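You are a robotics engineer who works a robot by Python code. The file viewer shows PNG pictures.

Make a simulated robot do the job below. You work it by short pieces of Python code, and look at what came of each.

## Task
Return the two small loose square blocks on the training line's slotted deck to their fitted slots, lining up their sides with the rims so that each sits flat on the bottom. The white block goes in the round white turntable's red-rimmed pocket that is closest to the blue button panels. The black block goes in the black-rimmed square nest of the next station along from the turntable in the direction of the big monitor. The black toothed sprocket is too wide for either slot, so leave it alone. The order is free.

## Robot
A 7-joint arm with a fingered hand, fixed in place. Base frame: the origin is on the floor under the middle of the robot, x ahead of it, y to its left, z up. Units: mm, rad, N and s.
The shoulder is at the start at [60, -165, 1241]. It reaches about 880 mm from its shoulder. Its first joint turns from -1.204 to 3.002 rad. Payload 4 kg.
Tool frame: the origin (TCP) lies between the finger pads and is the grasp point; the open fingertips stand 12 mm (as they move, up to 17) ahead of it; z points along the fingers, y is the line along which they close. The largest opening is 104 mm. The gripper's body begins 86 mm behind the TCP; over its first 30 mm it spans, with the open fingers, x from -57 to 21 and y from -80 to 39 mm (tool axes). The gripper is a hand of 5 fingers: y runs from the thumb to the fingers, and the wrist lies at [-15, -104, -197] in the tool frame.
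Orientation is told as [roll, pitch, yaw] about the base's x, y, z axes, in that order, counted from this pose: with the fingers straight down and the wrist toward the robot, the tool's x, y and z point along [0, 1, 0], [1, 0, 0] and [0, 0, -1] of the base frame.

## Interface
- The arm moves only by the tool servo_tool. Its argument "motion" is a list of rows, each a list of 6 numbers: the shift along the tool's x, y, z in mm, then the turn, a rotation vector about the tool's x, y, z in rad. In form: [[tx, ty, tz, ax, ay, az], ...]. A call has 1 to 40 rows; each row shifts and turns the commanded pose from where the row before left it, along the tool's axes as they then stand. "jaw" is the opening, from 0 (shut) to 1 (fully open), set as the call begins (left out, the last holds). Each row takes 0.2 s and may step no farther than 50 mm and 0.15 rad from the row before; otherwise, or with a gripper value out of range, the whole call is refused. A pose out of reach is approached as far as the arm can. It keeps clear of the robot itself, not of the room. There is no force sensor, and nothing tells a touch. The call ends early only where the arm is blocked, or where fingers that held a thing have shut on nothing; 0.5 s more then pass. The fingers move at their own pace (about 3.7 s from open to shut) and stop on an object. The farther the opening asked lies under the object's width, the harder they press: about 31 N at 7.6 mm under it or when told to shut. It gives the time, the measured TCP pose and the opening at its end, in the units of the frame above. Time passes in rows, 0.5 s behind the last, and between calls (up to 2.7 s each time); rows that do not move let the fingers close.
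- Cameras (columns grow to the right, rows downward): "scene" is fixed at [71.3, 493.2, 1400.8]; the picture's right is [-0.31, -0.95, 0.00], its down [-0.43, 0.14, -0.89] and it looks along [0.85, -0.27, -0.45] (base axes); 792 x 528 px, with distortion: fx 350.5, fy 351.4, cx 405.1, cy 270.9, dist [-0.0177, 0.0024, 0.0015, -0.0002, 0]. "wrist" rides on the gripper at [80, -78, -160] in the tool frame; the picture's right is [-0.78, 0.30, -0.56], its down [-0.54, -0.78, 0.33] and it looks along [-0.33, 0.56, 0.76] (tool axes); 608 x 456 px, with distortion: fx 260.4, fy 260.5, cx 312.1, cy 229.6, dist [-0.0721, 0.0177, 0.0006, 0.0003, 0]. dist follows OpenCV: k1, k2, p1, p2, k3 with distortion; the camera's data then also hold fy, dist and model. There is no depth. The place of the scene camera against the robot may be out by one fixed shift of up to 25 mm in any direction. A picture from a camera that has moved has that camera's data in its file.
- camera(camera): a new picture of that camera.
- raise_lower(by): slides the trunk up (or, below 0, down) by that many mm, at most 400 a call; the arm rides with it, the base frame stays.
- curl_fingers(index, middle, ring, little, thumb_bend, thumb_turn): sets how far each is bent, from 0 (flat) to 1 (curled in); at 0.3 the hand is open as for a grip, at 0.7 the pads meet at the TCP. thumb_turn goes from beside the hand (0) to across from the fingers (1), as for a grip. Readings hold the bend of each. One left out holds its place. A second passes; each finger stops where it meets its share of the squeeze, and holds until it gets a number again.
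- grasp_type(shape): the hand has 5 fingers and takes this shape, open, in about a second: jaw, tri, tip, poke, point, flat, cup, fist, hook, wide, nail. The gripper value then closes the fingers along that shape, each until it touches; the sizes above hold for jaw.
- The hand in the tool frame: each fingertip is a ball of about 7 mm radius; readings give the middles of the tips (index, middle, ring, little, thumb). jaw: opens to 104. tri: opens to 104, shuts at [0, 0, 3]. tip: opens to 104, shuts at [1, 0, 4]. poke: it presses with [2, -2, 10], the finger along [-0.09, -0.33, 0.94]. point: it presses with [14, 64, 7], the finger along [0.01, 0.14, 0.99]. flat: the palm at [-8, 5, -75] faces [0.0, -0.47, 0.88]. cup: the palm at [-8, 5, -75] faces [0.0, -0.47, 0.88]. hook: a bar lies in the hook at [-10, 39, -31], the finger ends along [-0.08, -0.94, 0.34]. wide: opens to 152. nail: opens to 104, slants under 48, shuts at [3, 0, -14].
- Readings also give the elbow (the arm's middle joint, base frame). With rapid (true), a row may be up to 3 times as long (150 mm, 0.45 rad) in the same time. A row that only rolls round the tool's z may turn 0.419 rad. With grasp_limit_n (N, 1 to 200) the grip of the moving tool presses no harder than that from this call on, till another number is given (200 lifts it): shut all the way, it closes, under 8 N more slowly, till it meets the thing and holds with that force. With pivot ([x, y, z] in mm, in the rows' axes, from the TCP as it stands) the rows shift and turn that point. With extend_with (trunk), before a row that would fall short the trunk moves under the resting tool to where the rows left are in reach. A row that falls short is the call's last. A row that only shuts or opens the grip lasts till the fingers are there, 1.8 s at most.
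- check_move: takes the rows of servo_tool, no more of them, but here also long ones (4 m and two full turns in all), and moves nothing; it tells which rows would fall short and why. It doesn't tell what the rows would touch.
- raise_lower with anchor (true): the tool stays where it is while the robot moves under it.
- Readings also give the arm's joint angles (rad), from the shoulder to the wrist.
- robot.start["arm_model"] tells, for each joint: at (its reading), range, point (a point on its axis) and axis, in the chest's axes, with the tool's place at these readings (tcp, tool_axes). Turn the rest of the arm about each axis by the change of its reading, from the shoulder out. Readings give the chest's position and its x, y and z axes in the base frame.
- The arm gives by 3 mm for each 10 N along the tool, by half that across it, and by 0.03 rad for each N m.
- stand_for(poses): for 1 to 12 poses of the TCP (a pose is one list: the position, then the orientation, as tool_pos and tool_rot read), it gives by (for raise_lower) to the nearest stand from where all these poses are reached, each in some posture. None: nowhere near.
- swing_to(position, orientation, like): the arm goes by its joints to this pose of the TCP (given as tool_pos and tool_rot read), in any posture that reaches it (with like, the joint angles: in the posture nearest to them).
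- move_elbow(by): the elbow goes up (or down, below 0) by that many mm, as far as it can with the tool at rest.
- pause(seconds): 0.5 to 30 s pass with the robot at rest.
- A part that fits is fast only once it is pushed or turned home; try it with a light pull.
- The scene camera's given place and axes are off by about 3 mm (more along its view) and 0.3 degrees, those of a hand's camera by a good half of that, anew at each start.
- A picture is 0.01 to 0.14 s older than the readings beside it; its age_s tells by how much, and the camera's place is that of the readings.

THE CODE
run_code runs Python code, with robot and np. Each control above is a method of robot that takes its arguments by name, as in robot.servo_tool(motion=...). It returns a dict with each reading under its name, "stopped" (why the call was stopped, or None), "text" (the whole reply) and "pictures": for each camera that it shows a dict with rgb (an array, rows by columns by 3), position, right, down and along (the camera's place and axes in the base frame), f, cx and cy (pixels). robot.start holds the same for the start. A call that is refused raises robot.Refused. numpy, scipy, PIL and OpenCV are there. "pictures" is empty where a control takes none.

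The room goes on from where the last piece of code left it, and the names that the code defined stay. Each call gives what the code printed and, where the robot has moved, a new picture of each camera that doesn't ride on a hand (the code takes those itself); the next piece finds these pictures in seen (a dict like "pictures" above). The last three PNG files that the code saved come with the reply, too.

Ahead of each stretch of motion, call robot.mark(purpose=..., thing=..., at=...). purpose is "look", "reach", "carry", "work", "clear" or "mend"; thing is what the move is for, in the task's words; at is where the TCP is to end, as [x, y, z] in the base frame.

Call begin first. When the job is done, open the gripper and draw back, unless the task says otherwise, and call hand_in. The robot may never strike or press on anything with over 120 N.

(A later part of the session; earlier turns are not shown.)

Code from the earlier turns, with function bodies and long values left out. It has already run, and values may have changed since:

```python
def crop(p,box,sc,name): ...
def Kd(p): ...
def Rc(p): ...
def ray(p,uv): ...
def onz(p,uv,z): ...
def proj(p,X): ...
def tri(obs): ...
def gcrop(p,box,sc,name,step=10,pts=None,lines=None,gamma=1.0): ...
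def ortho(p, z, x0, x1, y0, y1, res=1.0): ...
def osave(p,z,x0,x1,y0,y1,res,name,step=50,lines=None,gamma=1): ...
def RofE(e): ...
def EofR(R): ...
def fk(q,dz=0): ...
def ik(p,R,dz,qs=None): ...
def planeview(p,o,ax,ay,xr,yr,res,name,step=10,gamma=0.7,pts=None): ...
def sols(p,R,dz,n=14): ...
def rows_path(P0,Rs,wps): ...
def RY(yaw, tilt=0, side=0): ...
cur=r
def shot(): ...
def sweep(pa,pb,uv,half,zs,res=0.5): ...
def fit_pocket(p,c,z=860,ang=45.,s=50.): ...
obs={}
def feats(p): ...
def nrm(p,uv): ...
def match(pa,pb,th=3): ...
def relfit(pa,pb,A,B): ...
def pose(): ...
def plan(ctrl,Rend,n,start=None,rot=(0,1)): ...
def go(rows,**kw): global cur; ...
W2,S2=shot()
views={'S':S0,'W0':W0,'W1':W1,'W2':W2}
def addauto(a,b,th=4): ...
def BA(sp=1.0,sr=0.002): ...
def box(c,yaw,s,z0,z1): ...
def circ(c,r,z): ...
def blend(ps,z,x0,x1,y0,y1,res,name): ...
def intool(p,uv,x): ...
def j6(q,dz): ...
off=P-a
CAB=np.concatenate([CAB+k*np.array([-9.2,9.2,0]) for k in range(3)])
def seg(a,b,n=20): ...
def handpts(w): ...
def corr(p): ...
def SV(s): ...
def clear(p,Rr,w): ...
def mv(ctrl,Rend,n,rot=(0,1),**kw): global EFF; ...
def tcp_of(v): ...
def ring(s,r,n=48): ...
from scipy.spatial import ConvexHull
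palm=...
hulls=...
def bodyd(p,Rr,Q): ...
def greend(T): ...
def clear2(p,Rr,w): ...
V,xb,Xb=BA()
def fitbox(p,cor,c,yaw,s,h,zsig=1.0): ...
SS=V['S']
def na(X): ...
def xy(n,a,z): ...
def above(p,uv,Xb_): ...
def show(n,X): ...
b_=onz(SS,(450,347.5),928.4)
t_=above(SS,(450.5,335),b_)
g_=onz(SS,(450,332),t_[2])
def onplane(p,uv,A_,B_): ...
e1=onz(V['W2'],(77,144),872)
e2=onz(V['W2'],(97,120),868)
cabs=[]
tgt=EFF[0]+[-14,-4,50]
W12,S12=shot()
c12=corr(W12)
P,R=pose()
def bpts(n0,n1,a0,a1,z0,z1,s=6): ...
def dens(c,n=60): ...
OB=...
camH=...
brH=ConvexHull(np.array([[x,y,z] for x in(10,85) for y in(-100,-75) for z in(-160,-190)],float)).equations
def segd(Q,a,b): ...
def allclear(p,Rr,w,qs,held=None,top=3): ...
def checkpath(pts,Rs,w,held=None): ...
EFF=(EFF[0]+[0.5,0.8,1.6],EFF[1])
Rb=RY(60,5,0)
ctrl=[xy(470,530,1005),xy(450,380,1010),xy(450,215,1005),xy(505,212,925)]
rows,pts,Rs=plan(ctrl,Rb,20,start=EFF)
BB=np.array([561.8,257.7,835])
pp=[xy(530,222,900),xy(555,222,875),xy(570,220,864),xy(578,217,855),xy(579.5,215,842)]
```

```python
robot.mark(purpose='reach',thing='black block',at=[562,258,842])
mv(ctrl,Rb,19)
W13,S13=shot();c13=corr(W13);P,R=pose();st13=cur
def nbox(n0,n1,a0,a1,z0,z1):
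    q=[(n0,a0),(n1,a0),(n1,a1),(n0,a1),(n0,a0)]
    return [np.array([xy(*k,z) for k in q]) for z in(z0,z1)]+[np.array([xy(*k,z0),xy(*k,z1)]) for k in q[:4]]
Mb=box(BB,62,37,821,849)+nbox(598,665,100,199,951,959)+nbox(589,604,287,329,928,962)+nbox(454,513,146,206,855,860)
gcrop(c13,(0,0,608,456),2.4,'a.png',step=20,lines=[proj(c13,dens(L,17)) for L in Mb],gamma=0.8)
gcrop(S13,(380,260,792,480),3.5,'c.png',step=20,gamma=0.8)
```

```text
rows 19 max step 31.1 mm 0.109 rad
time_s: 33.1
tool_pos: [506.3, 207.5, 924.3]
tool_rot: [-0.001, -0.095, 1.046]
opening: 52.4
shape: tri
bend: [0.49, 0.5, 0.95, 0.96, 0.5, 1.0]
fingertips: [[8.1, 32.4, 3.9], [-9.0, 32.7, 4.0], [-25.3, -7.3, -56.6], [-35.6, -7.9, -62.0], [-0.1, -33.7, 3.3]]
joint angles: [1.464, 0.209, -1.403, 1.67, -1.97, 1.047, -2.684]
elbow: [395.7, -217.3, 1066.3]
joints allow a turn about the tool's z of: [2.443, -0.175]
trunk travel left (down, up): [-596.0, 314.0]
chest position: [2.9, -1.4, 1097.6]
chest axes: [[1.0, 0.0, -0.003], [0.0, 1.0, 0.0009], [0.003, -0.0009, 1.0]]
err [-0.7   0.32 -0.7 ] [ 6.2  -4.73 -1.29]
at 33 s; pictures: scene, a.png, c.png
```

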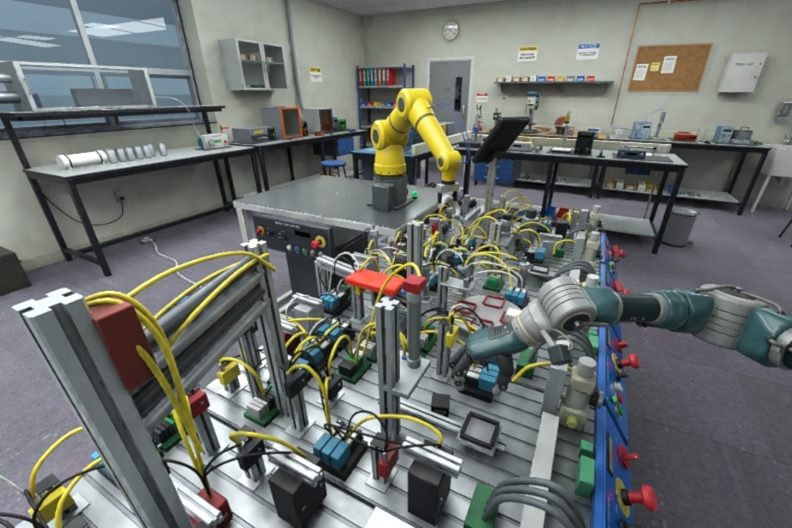

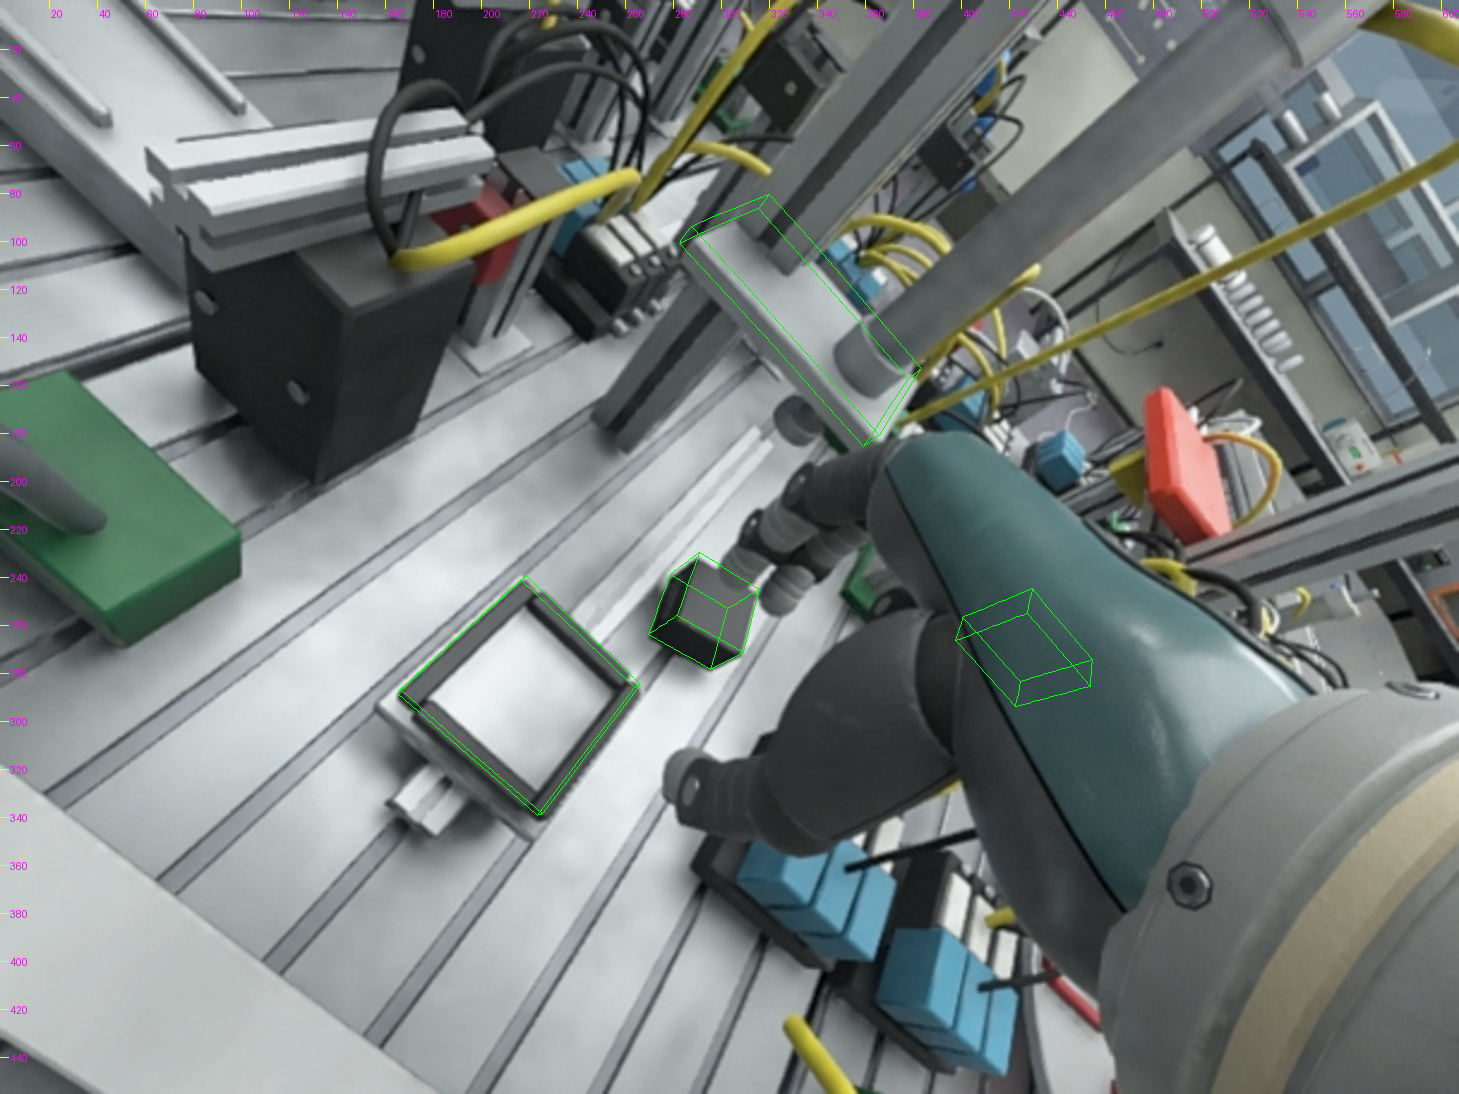

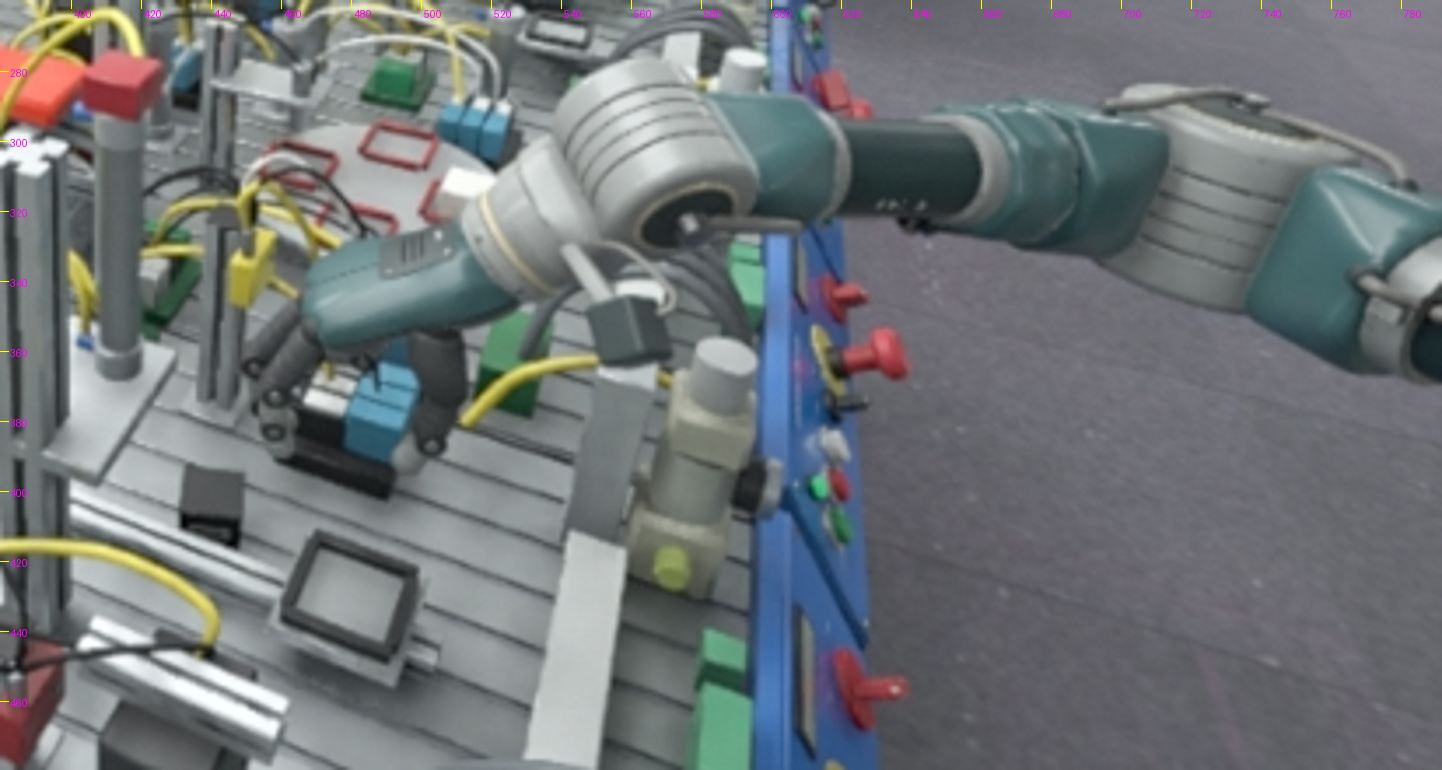

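```python
axp=np.array([xy(622,174.3,z) for z in range(890,1000,10)])
gcrop(c13,(290,115,400,215),10,'a.png',pts=proj(c13,axp),gamma=0.7)
gcrop(c13,(150,220,330,355),7,'b.png',gamma=0.6)
print(proj(c13,axp))
```

```text
[[312.49 187.84]
 [317.87 183.1 ]
 [323.53 178.14]
 [329.46 172.92]
 [335.71 167.45]
 [342.28 161.7 ]
 [349.2  155.64]
 [356.49 149.27]
 [364.19 142.55]
 [372.32 135.47]
 [380.92 127.99]]
at 33 s; pictures: a.png, b.png
```

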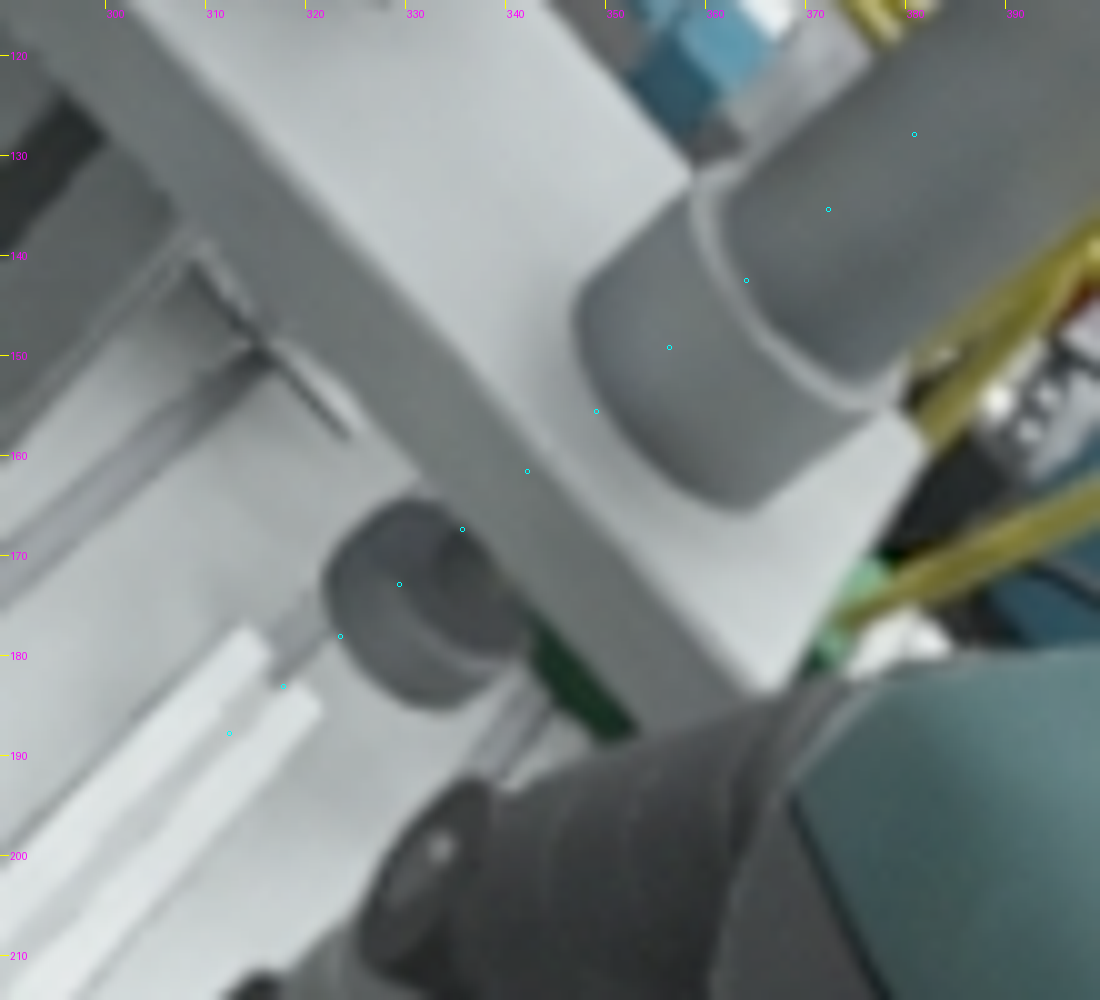

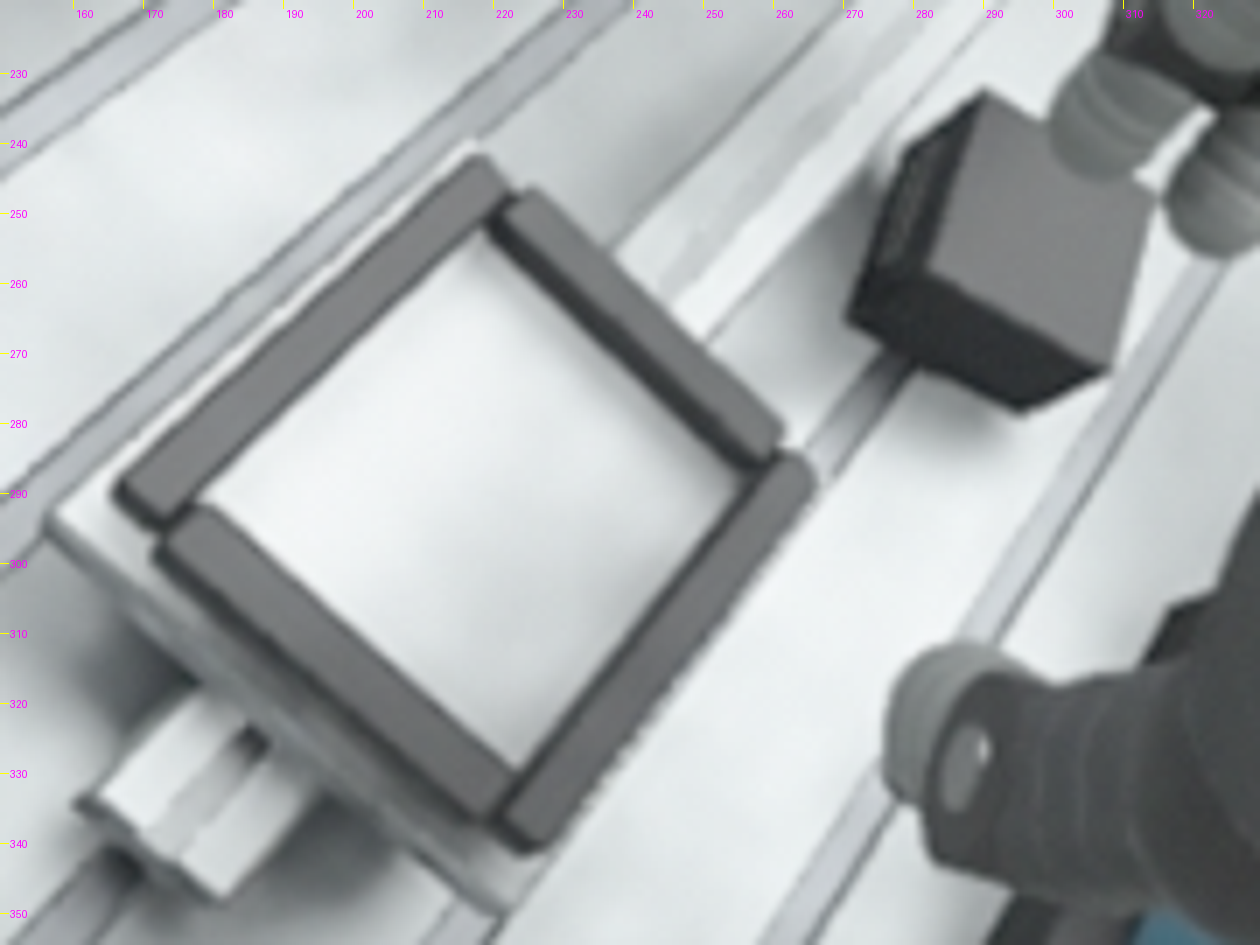

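```python
views['W13']=W13
obs.update({'N1':{'S':(469.7,410.3),'W13':(266.5,286.5)},'N2':{'S':(499.5,421.3),'W13':(225.7,341)},'N3':{'S':(491.3,446.3),'W13':(166,287.5)},'N4':{'S':(459.3,433.7),'W13':(218.3,240.8)},
'B1':{'S':(432.3,392.7),'W13':(315,247.5),'W4':(17.5,13.5)},'B2':{'S':(449.7,394.7),'W13':(308.7,272),'W4':(5,38)},'B3':{'S':(448.7,407.6),'W13':(281.7,258)},'B4':{'S':(430.6,405.5),'W13':(290,231.5)},
'PL':{'S':(430,360),'W13':(366.5,184)},'Bb':{'W13':(295.5,279),'W4':(15,67.8)},'boxb':{'S':(434.5,525.3),'W13':(132.5,202)},'vb2':{**obs['vb2'],'W13':(287.3,362)}})
addauto('W4','W13',3)
V,xb,Xb=BA();SS=V['S']
p13,R13=tcp_of(V['W13']);print(p13,p13-EFF[0],EofR(R13))
PT=dict(zip(obs,Xb))
for k in ('N1','N2','N3','N4','PL','B1','B2','B3','B4'): show(k,PT[k])
print(fitbox(V['W13'],[((1,-1,1),(315,247.5)),((-1,-1,1),(308.7,272)),((-1,1,1),(281.7,258)),((1,1,1),(290,231.5)),((-1,-1,0),(295.5,279)),((-1,1,0),(270,265)),((1,1,0),(278.3,240.5))],[561,257,821],62,37,28))
```

```text
W4 W13 9
handeye [-0.15  0.49  1.79  1.69  1.81 -2.35]
S [ 4.92 -7.3  11.94  2.55 -3.37  1.  ]
W0 [ 0.47  0.58  0.08 -0.55 -0.81 -0.66]
W1 [-1.28 -0.44 -0.67 -0.33  0.58 -0.19]
W2 [ 0.63 -0.25  0.05  1.27 -0.46 -0.38]
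W3 [0.38 0.12 0.13 0.24 0.23 0.42]
W4 [-0.06 -0.48  0.68 -0.01  0.22 -1.83]
W5 [-0.2  -0.45 -0.49 -0.19 -0.86  0.23]
W6 [-0.26 -0.48 -0.16 -0.75 -0.07  1.29]
W7 [-0.63  0.58 -0.3   0.37  1.45 -0.29]
W13 [ 0.41  0.59  0.29 -0.42  0.02  1.34]
pF [755.93 -38.51 863.81] [0.35 0.22 0.06 0.   0.   0.   0.   0.   0.21 0.  ]
pR [852.12 -38.23 863.86] [0.31 0.77 0.28 0.   0.   0.   0.   0.   0.57 0.  ]
pL [755.25  57.28 864.6 ] [0.   0.67 0.82 0.25 1.43 0.32 0.5  0.47 0.67 0.  ]
pB [851.52  57.86 864.12] [0.   1.02 1.14 0.44 1.43 0.46 0.24 1.07 0.   0.  ]
w_fi [691.86 -45.11 848.37] [0.97 0.44 0.95 0.3  0.   0.   0.   0.   0.   0.  ]
w_fp [659.35 -64.14 848.98] [0.   1.5  1.13 1.69 0.   0.   0.   0.   0.   0.  ]
w_np [638.57 -33.52 851.16] [0.   0.21 0.25 0.09 0.   0.   0.   0.   0.   0.  ]
w_ni [671.59 -13.06 847.16] [0.34 0.43 0.32 0.2  0.   0.   0.   0.   0.   0.  ]
g_fi [652.18  -1.65 853.36] [0.   1.3  0.7  1.44 0.   1.45 0.   1.23 2.2  0.  ]
g_ni [602.33  46.94 854.62] [0.   1.39 0.   0.5  0.   0.   0.   0.   0.45 0.  ]
vb1 [595.71  93.08 823.41] [0.   0.26 0.   0.15 0.   0.   0.   0.   0.   0.  ]
vb2 [542.38 146.21 822.47] [1.21 0.   0.   0.31 0.   0.   0.   0.   0.   0.32]
v3 [550.28 139.36 872.46] [0.61 0.   0.   0.26 0.   0.   0.   0.   0.   0.  ]
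v4 [573.36 163.13 871.74] [0.97 0.   0.   0.44 0.   0.   0.   0.   0.   0.  ]
spr [ 722.84 -113.84  843.25] [0.84 0.47 0.74 0.   0.   0.   0.   0.   0.83 0.  ]
g_fp [623.99 -29.39 853.07] [0.   0.15 0.27 0.   0.   0.   0.   0.   0.11 0.  ]
N1 [508.76 216.04 860.14] [0.07 0.   0.   0.   0.   0.   0.   0.   0.   0.03]
N2 [467.45 174.18 860.28] [0.13 0.   0.   0.   0.   0.   0.   0.   0.   0.06]
N3 [424.32 217.25 861.98] [0.37 0.   0.   0.   0.   0.   0.   0.   0.   0.16]
N4 [466.18 258.64 859.89] [0.58 0.   0.   0.   0.   0.   0.   0.   0.   0.27]
B1 [586.3  263.9  847.78] [1.05 0.   0.   0.   0.   0.55 0.   0.   0.   0.43]
B2 [569.28 232.63 848.43] [2.11 0.   0.   0.   0.   1.28 0.   0.   0.   1.95]
B3 [536.25 248.25 849.77] [0.02 0.   0.   0.   0.   0.   0.   0.   0.   0.01]
B4 [552.81 280.92 849.21] [0.27 0.   0.   0.   0.   0.   0.   0.   0.   0.14]
PL [565.31 280.78 957.77] [0.16 0.   0.   0.   0.   0.   0.   0.   0.   0.07]
Bb [570.07 232.88 820.67] [0.   0.   0.   0.   0.   0.27 0.   0.   0.   0.23]
boxb [396.87 340.98 757.1 ] [18.01  0.    0.    0.    0.    0.    0.    0.    0.   11.81]
[506.68 206.78 923.29] [-0.31 -0.41 -1.71] [ 0.   -0.1   1.05]
N1 [508.8 216.  860.1] n,a [512.5 207. ]
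N2 [467.5 174.2 860.3] n,a [453.7 207.4]
N3 [424.3 217.3 862. ] n,a [453.7 146.4]
N4 [466.2 258.6 859.9] n,a [512.5 146.8]
PL [565.3 280.8 957.8] n,a [598.3 201.2]
B1 [586.3 263.9 847.8] n,a [601.2 228. ]
B2 [569.3 232.6 848.4] n,a [567. 238.]
B3 [536.3 248.2 849.8] n,a [554.7 203.7]
B4 [552.8 280.9 849.2] n,a [589.5 192.3]
(array([561.81, 257.  , 820.56,  -0.35,  -0.33,  62.76,  36.  ]), np.float64(2.6174125382965485))
at 33 s; pictures: none, as the robot has not moved
```

```python
obs.pop('boxb')
BB=np.array([561.5,256.7,834.7]);BYb=62.5
t=np.linspace(0,6.28,16)
OB['plate']=(bpts(598,665,100,201.5,947,958,3),0)
OB['plunger']=(np.array([xy(622+r*np.cos(u),176+r*np.sin(u),z) for u in t for z,r in((915,10),(921,10),(927,10),(933,7),(940,7))]),0)
OB['cyl']=(np.array([xy(622+r*np.cos(u),176+r*np.sin(u),z) for u in t for z,r in[(z,14) for z in range(960,1120,6)]+[(1125,22),(1140,22)]]),0)
OB['nest']=(bpts(449,514,145,209,821,861,4),0)
OB['black']=(np.array([[i,j,k] for i in np.linspace(-18,18,13) for j in np.linspace(-18,18,13) for k in np.linspace(-14,14,8)])@RY(BYb).T+BB,0)
sv=SV(S13);pl=palm@R13.T+p13
gcrop(sv,(435,275,605,410),7,'a.png',lines=[proj(sv,np.r_[pl[i::2],pl[i:i+1]]) for i in(0,1)],gamma=0.8)
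qs=np.array(cur['joint angles'])
for yw,tau,side,dx in((62.5,5,0,0),(62.5,8,0,0),(62.5,8,0,-2),(58,8,0,0),(58,8,0,-2),(58,8,3,0),(58,6,2,-2)):
    Rr=RY(yw,tau,side)
    for dz,dy in((0,0),(12,-3),(20,-10)):
        p=BB+[0,0,4+dz]+RY(yw)@[dx,dy,0]-Rr@[0,0,3.5];qq,e,s=allclear(p,Rr,52,qs,top=7);print(yw,tau,side,dx,dz,'q7 %.2f q3 %.2f'%(qq[6],qq[2]),s)
```

```text
62.5 5 0 0 0 q7 -2.96 q3 -1.46 black/thumb 7.2 rail/fing 8.6 valve/curled 8.9 plunger/palm 9.5 regL/forearm 10.6 plate/palm 14.9 sensor/palm 15.0
62.5 5 0 0 12 q7 -2.95 q3 -1.45 black/fing 5.0 plate/palm 6.5 plunger/fing 12.3 sensor/palm 13.4 rail/fing 14.3 valve/curled 14.5 regL/forearm 19.4
62.5 5 0 0 20 q7 -2.93 q3 -1.44 plate/palm 3.7 black/fing 5.5 sensor/palm 13.3 plunger/fing 14.0 scab/palm 19.4 nest/thumb 19.9 rail/fing 21.4
62.5 8 0 0 0 q7 -2.93 q3 -1.46 regL/forearm 4.9 black/thumb 7.1 rail/fing 8.9 valve/curled 8.9 plunger/palm 14.6 sensor/palm 15.0 plate/palm 16.9
62.5 8 0 0 12 q7 -2.92 q3 -1.45 black/fing 5.5 plate/palm 8.0 valve/curled 12.9 sensor/palm 13.3 plunger/fing 13.6 regL/forearm 13.9 rail/fing 15.5
62.5 8 0 0 20 q7 -2.91 q3 -1.45 plate/palm 4.6 black/fing 7.0 sensor/palm 13.3 plunger/fing 14.8 scab/palm 19.0 nest/thumb 19.4 regL/forearm 19.9
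62.5 8 0 -2 0 q7 -2.94 q3 -1.46 regL/forearm 4.9 valve/curled 6.9 black/fing 7.2 rail/fing 10.8 sensor/palm 13.0 plunger/palm 14.6 plate/palm 16.9
62.5 8 0 -2 12 q7 -2.93 q3 -1.45 black/fing 5.5 plate/palm 8.0 sensor/palm 11.3 valve/curled 12.9 regL/forearm 13.8 plunger/fing 14.5 rail/fing 16.9
62.5 8 0 -2 20 q7 -2.91 q3 -1.44 plate/palm 4.6 black/fing 7.0 sensor/palm 11.3 plunger/fing 15.7 scab/palm 17.1 regL/forearm 19.8 valve/curled 19.9
58 8 0 0 0 q7 -2.78 q3 -1.48 regL/forearm 5.8 black/fing 6.4 valve/curled 9.5 rail/fing 11.1 plunger/palm 12.5 sensor/palm 15.4 plate/palm 16.6
58 8 0 0 12 q7 -2.77 q3 -1.47 black/fing 4.9 plate/palm 7.7 valve/curled 12.9 sensor/palm 14.0 plunger/fing 14.2 regL/forearm 14.8 rail/fing 17.0
58 8 0 0 20 q7 -2.76 q3 -1.46 plate/palm 4.3 black/fing 6.8 sensor/palm 14.0 plunger/fing 15.4 nest/thumb 15.9 valve/curled 19.9 regL/forearm 20.8
58 8 0 -2 0 q7 -2.79 q3 -1.48 regL/forearm 5.8 black/fing 6.3 valve/curled 7.5 plunger/palm 12.5 rail/fing 13.0 sensor/palm 13.5 plate/palm 16.6
58 8 0 -2 12 q7 -2.78 q3 -1.47 black/fing 4.7 plate/palm 7.7 sensor/palm 12.0 valve/curled 12.9 regL/forearm 14.8 plunger/fing 15.4 rail/fing 18.6
58 8 0 -2 20 q7 -2.77 q3 -1.46 plate/palm 4.3 black/fing 6.7 sensor/palm 12.0 plunger/fing 16.5 nest/thumb 17.6 valve/curled 19.9 regL/forearm 20.8
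58 8 3 0 0 q7 -2.83 q3 -1.46 regL/forearm 3.2 black/fing 6.5 valve/curled 7.4 rail/fing 11.2 sensor/palm 11.5 plunger/palm 13.3 plate/palm 16.1
58 8 3 0 12 q7 -2.82 q3 -1.45 black/fing 4.7 plate/palm 7.2 sensor/palm 10.2 valve/curled 10.7 regL/forearm 12.2 plunger/fing 15.6 rail/fing 17.3
58 8 3 0 20 q7 -2.81 q3 -1.44 plate/palm 4.2 black/fing 6.4 sensor/palm 10.0 nest/thumb 16.5 plunger/fing 16.5 valve/curled 17.4 regL/forearm 18.2
58 6 2 -2 0 q7 -2.84 q3 -1.46 black/fing 6.3 valve/curled 7.6 regL/forearm 8.1 plunger/palm 10.3 sensor/palm 10.9 rail/fing 12.9 plate/palm 14.9
58 6 2 -2 12 q7 -2.83 q3 -1.45 black/fing 4.2 plate/palm 6.4 sensor/palm 9.5 valve/curled 12.5 plunger/palm 14.9 regL/forearm 17.0 rail/fing 18.0
58 6 2 -2 20 q7 -2.82 q3 -1.45 plate/palm 3.3 black/fing 5.4 sensor/palm 9.4 plunger/fing 16.8 nest/thumb 18.4 scab/flange 18.9 valve/curled 19.4
at 33 s; pictures: a.png
```

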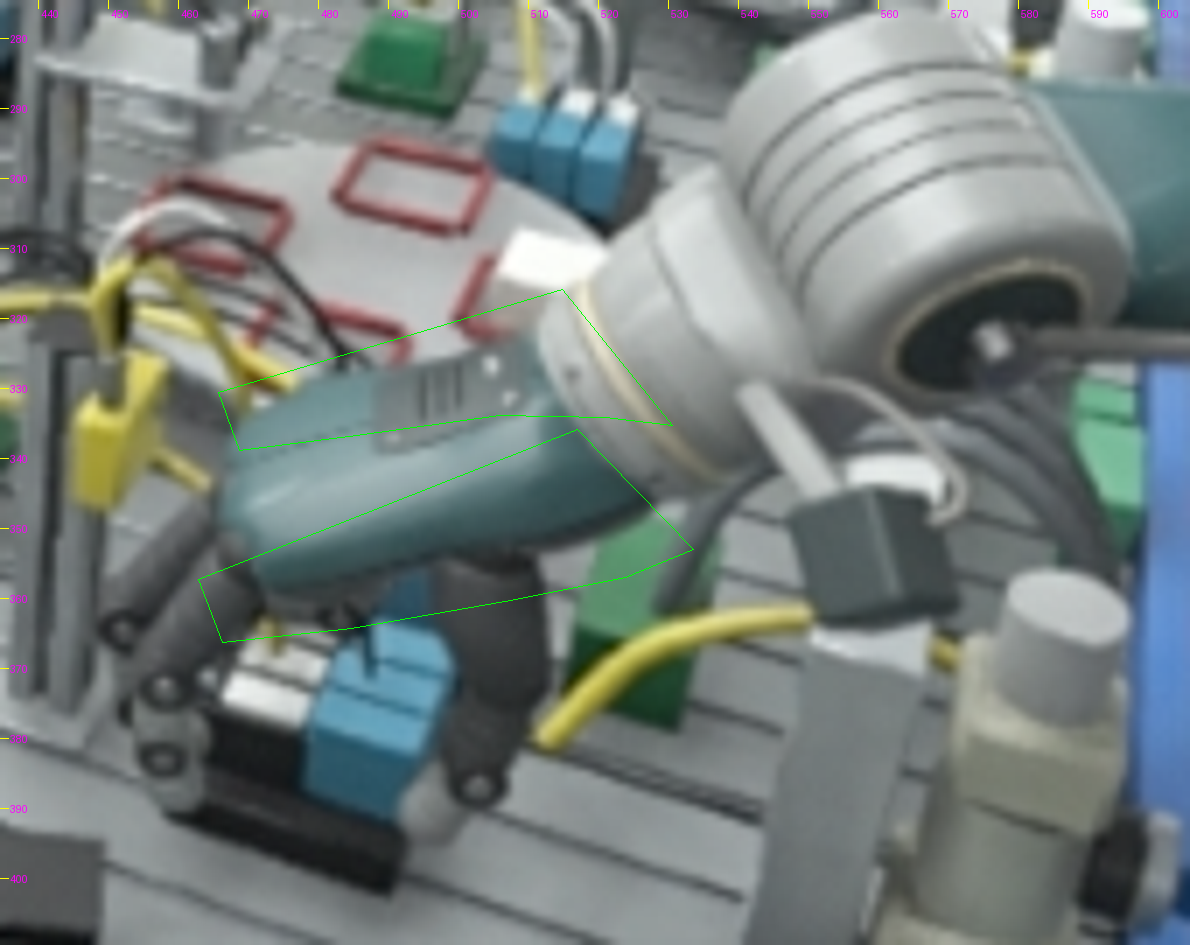

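```python
EFF=(p13,EFF[1]);Rb=RY(60.5,5);Yb=RY(60.5)
pgb=BB+[0,0,4]-Rb@[0,0,3.5]+Yb@[-0.5,0,0]
def rel(dx,dy,dz): return pgb+Yb@[dx,dy,-dz]
ctrl=[rel(-2,-50,42),rel(-5,-20,24)]
rows,pts,Rs=plan(ctrl,Rb,8,start=EFF);checkpath(pts,Rs,52)
fin=[rel(-4.5,-15,21),rel(-3.5,-7,16),rel(-1.5,-2,9),rel(-.3,-.3,3),rel(0,0,0)];checkpath(fin,[Rb]*5,52)
print(robot.check_move(motion=rows+rows_path(pts[-1],Rb,[(f,Rb) for f in fin]))['text'])
robot.mark(purpose='reach',thing='black block',at=list(pgb.round()))
mv(ctrl,Rb,8)
W14,S14=shot();c14=corr(W14);P,R=pose()
Mb=box(BB,BYb,36,820.7,848.7)
gcrop(c14,(220,130,440,350),5,'a.png',step=20,lines=[proj(c14,dens(L,17)) for L in Mb],gamma=0.7)
gcrop(S14,(380,280,680,470),4.5,'c.png',step=20,gamma=0.8)
```

```text
rows 8 max step 13.5 mm 0.001 rad
[508. 214. 919.] yaw 60 q7 -2.70 e 0.0 scab/palm 31.8 sensor/palm 38.6 plate/fing 42.3
[513. 218. 911.] yaw 60 q7 -2.72 e 0.0 scab/palm 27.7 sensor/palm 32.8 plate/fing 38.0
[520. 221. 902.] yaw 60 q7 -2.75 e 0.0 scab/palm 22.7 sensor/palm 23.8 nest/thumb 32.6
[529. 225. 892.] yaw 60 q7 -2.78 e 0.0 scab/palm 18.0 sensor/palm 18.1 nest/thumb 26.7
[538. 227. 883.] yaw 60 q7 -2.81 e 0.0 sensor/palm 13.6 scab/palm 14.7 nest/thumb 22.4
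[548. 227. 875.] yaw 60 q7 -2.84 e 0.0 sensor/palm 10.5 scab/palm 12.6 black/fing 17.3
[555. 227. 869.] yaw 60 q7 -2.86 e 0.0 sensor/palm 8.8 black/fing 11.6 scab/palm 13.1
[560. 226. 866.] yaw 60 q7 -2.88 e 0.0 sensor/palm 8.2 black/fing 8.4 plate/palm 8.7
[565. 224. 863.] yaw 60 q7 -2.87 e 0.0 black/fing 5.4 plate/palm 5.4 sensor/palm 8.7
[573. 221. 858.] yaw 60 q7 -2.89 e 0.0 black/fing 3.5 plate/palm 5.2 sensor/palm 9.7
[577. 218. 851.] yaw 60 q7 -2.90 e 0.0 black/fing 4.9 plate/palm 8.4 valve/curled 11.7
[578. 216. 845.] yaw 60 q7 -2.90 e 0.0 black/fing 6.7 valve/curled 9.0 plunger/palm 10.0
[578. 216. 842.] yaw 60 q7 -2.91 e 0.0 black/fing 6.9 regL/forearm 7.5 plunger/palm 9.0
every row is in reach
fingertips at the last pose, as now bent (base frame): [[571.0, 289.0, 842.0], [586.0, 281.0, 842.0], [577.0, 234.0, 898.0], [586.0, 227.0, 904.0], [545.0, 227.0, 837.0]]
rows 8 max step 13.5 mm 0.001 rad
time_s: 35.1
tool_pos: [555.6, 236.1, 865.6]
tool_rot: [0.0, -0.084, 1.053]
opening: 52.4
shape: tri
bend: [0.49, 0.5, 0.95, 0.96, 0.5, 1.0]
fingertips: [[8.1, 32.4, 3.9], [-9.0, 32.7, 4.0], [-25.3, -7.3, -56.6], [-35.6, -7.9, -62.0], [-0.1, -33.7, 3.3]]
joint angles: [1.391, 0.091, -1.452, 1.388, -1.955, 0.929, -2.861]
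elbow: [395.6, -175.8, 1036.6]
joints allow a turn about the tool's z of: [1.92, 0.0]
trunk travel left (down, up): [-596.0, 314.0]
chest position: [3.1, -1.0, 1097.6]
chest axes: [[1.0, 0.0, -0.0032], [0.0, 1.0, 0.0006], [0.0032, -0.0006, 1.0]]
err [-0.69 -0.22 -0.59] [-2.84  1.61 -2.92]
at 35 s; pictures: scene, a.png, c.png
```

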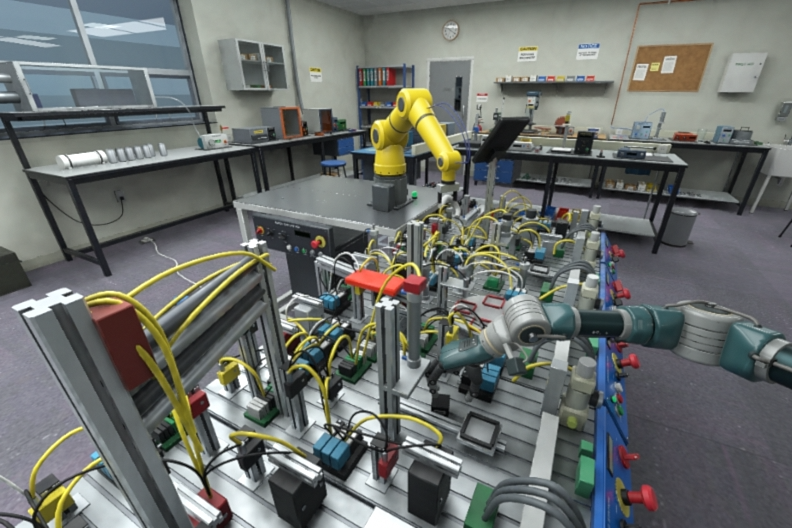

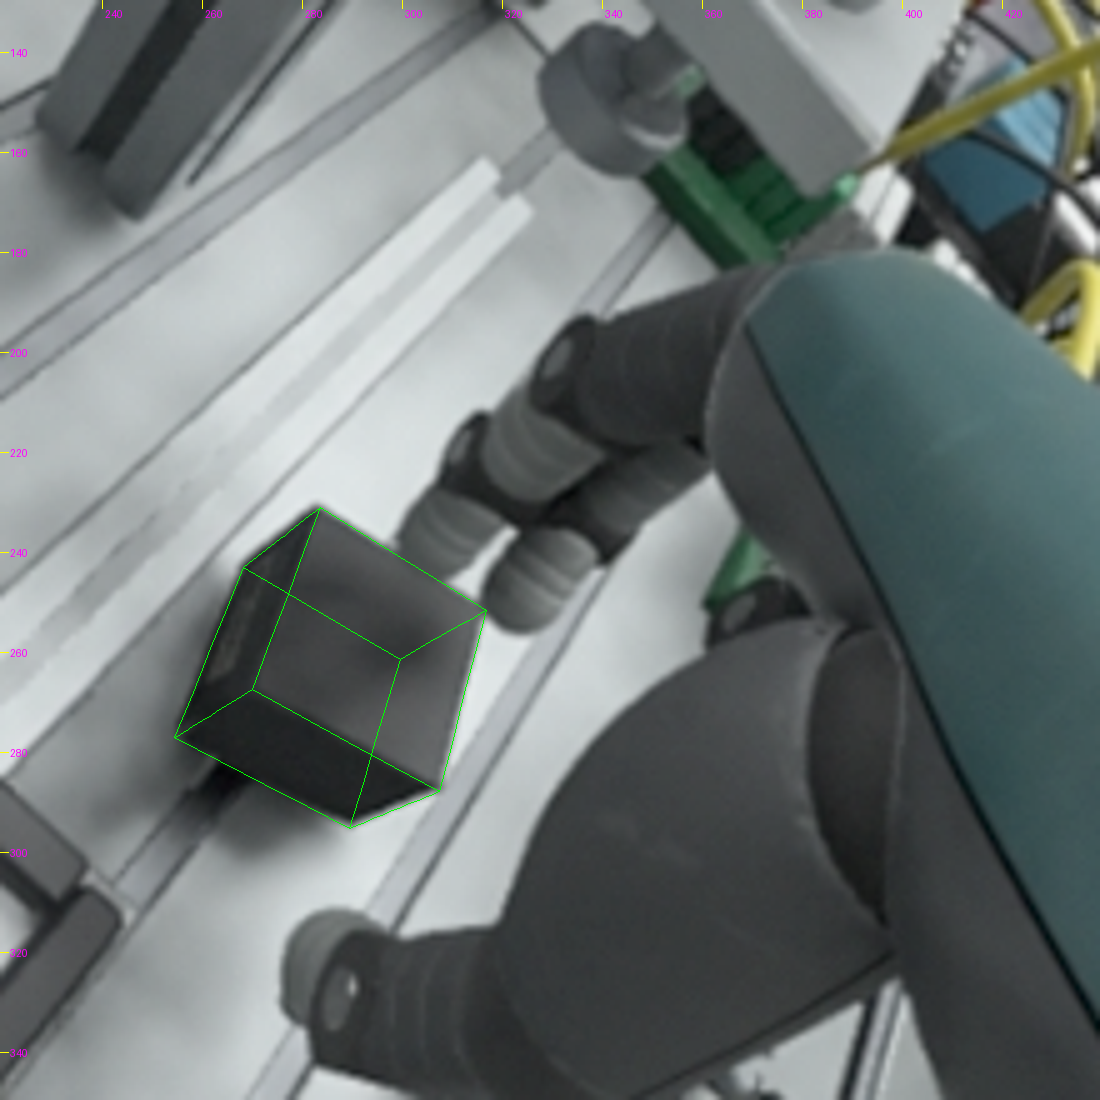

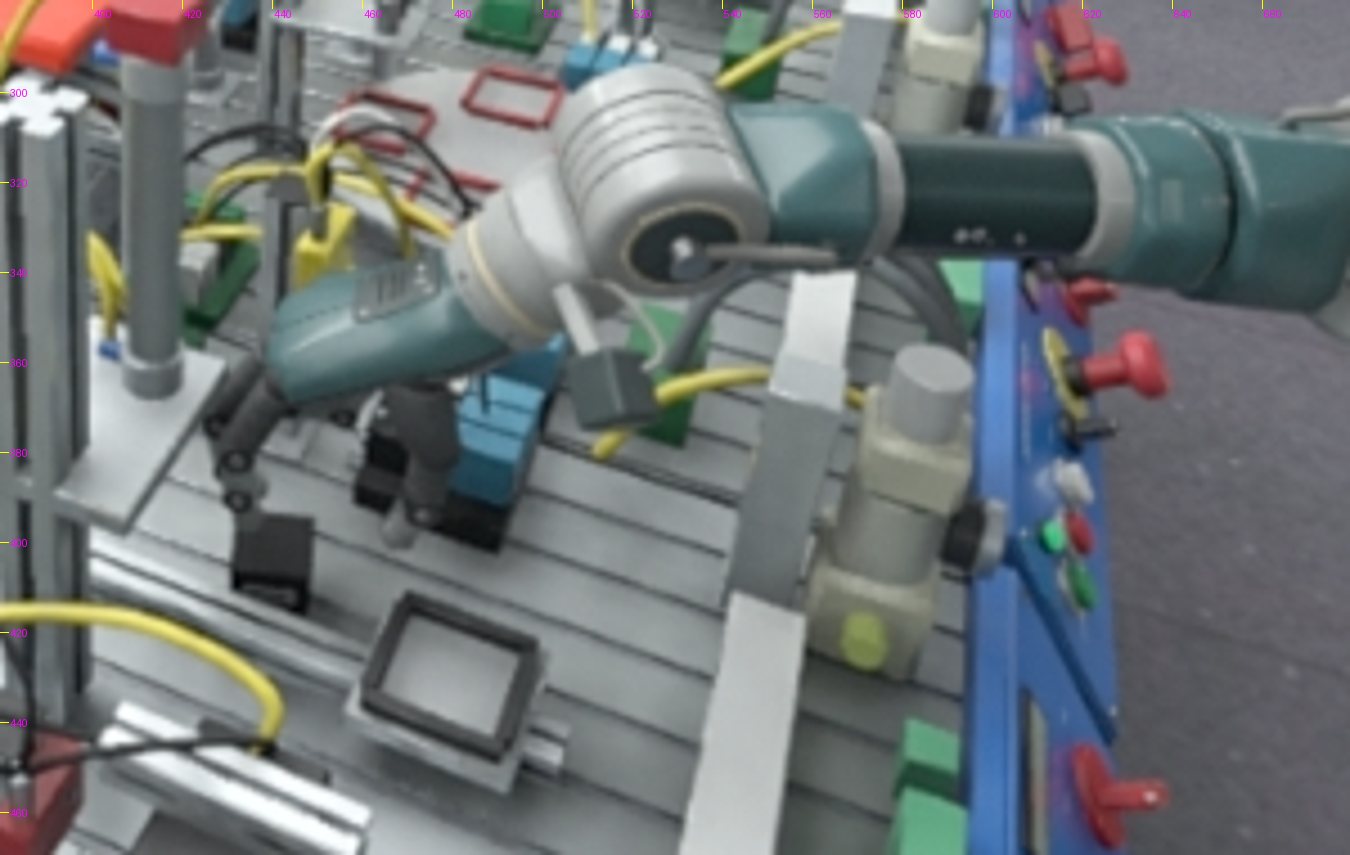

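```python
X,e=tri([(V['W13'],(366.5,184)),(c14,(395,159.5)),(SS,(430,360))]);show('plate top',X);pb_=above(c14,(382,169.5),X);show('bottom',pb_)
assert pb_[2]>945
EFF=(EFF[0]+[-.4,-.1,-.3],EFF[1])
wps=[(f,Rb) for f in [rel(-4.7,-17,22.3),rel(-4,-10,18.3),rel(-2.7,-4.5,13.5),rel(-1.3,-1.5,8),rel(-.3,-.3,3),rel(0,0,0)]]
go(rows_path(*EFF,wps));EFF=wps[-1];P,R=pose();print(P-EFF[0])
W15,S15=shot();c15=corr(W15)
gcrop(c15,(220,130,440,350),5,'a.png',step=20,lines=[proj(c15,dens(L,17)) for L in Mb],gamma=0.7)
gcrop(S15,(380,280,680,470),4.5,'c.png',step=20,gamma=0.8)
```

```text
plate top [565.2 280.9 957.4] n,a [598.3 201.1]
bottom [565.3 280.8 946.8] n,a [598.3 201.1]
time_s: 36.7
tool_pos: [561.8, 255.2, 842.0]
tool_rot: [0.0, -0.084, 1.053]
opening: 52.4
shape: tri
bend: [0.49, 0.5, 0.95, 0.96, 0.5, 1.0]
fingertips: [[8.1, 32.4, 3.9], [-9.0, 32.7, 4.0], [-25.3, -7.3, -56.6], [-35.6, -7.9, -62.0], [-0.1, -33.7, 3.3]]
joint angles: [1.361, 0.024, -1.475, 1.292, -1.972, 0.885, -2.883]
elbow: [394.6, -151.8, 1027.9]
joints allow a turn about the tool's z of: [1.571, 0.0]
trunk travel left (down, up): [-596.0, 314.0]
chest position: [3.1, -0.9, 1097.6]
chest axes: [[1.0, 0.0, -0.0032], [0.0, 1.0, 0.0005], [0.0032, -0.0005, 1.0]]
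[ 0.02 -0.99 -0.19]
at 37 s; pictures: scene, a.png, c.png
```

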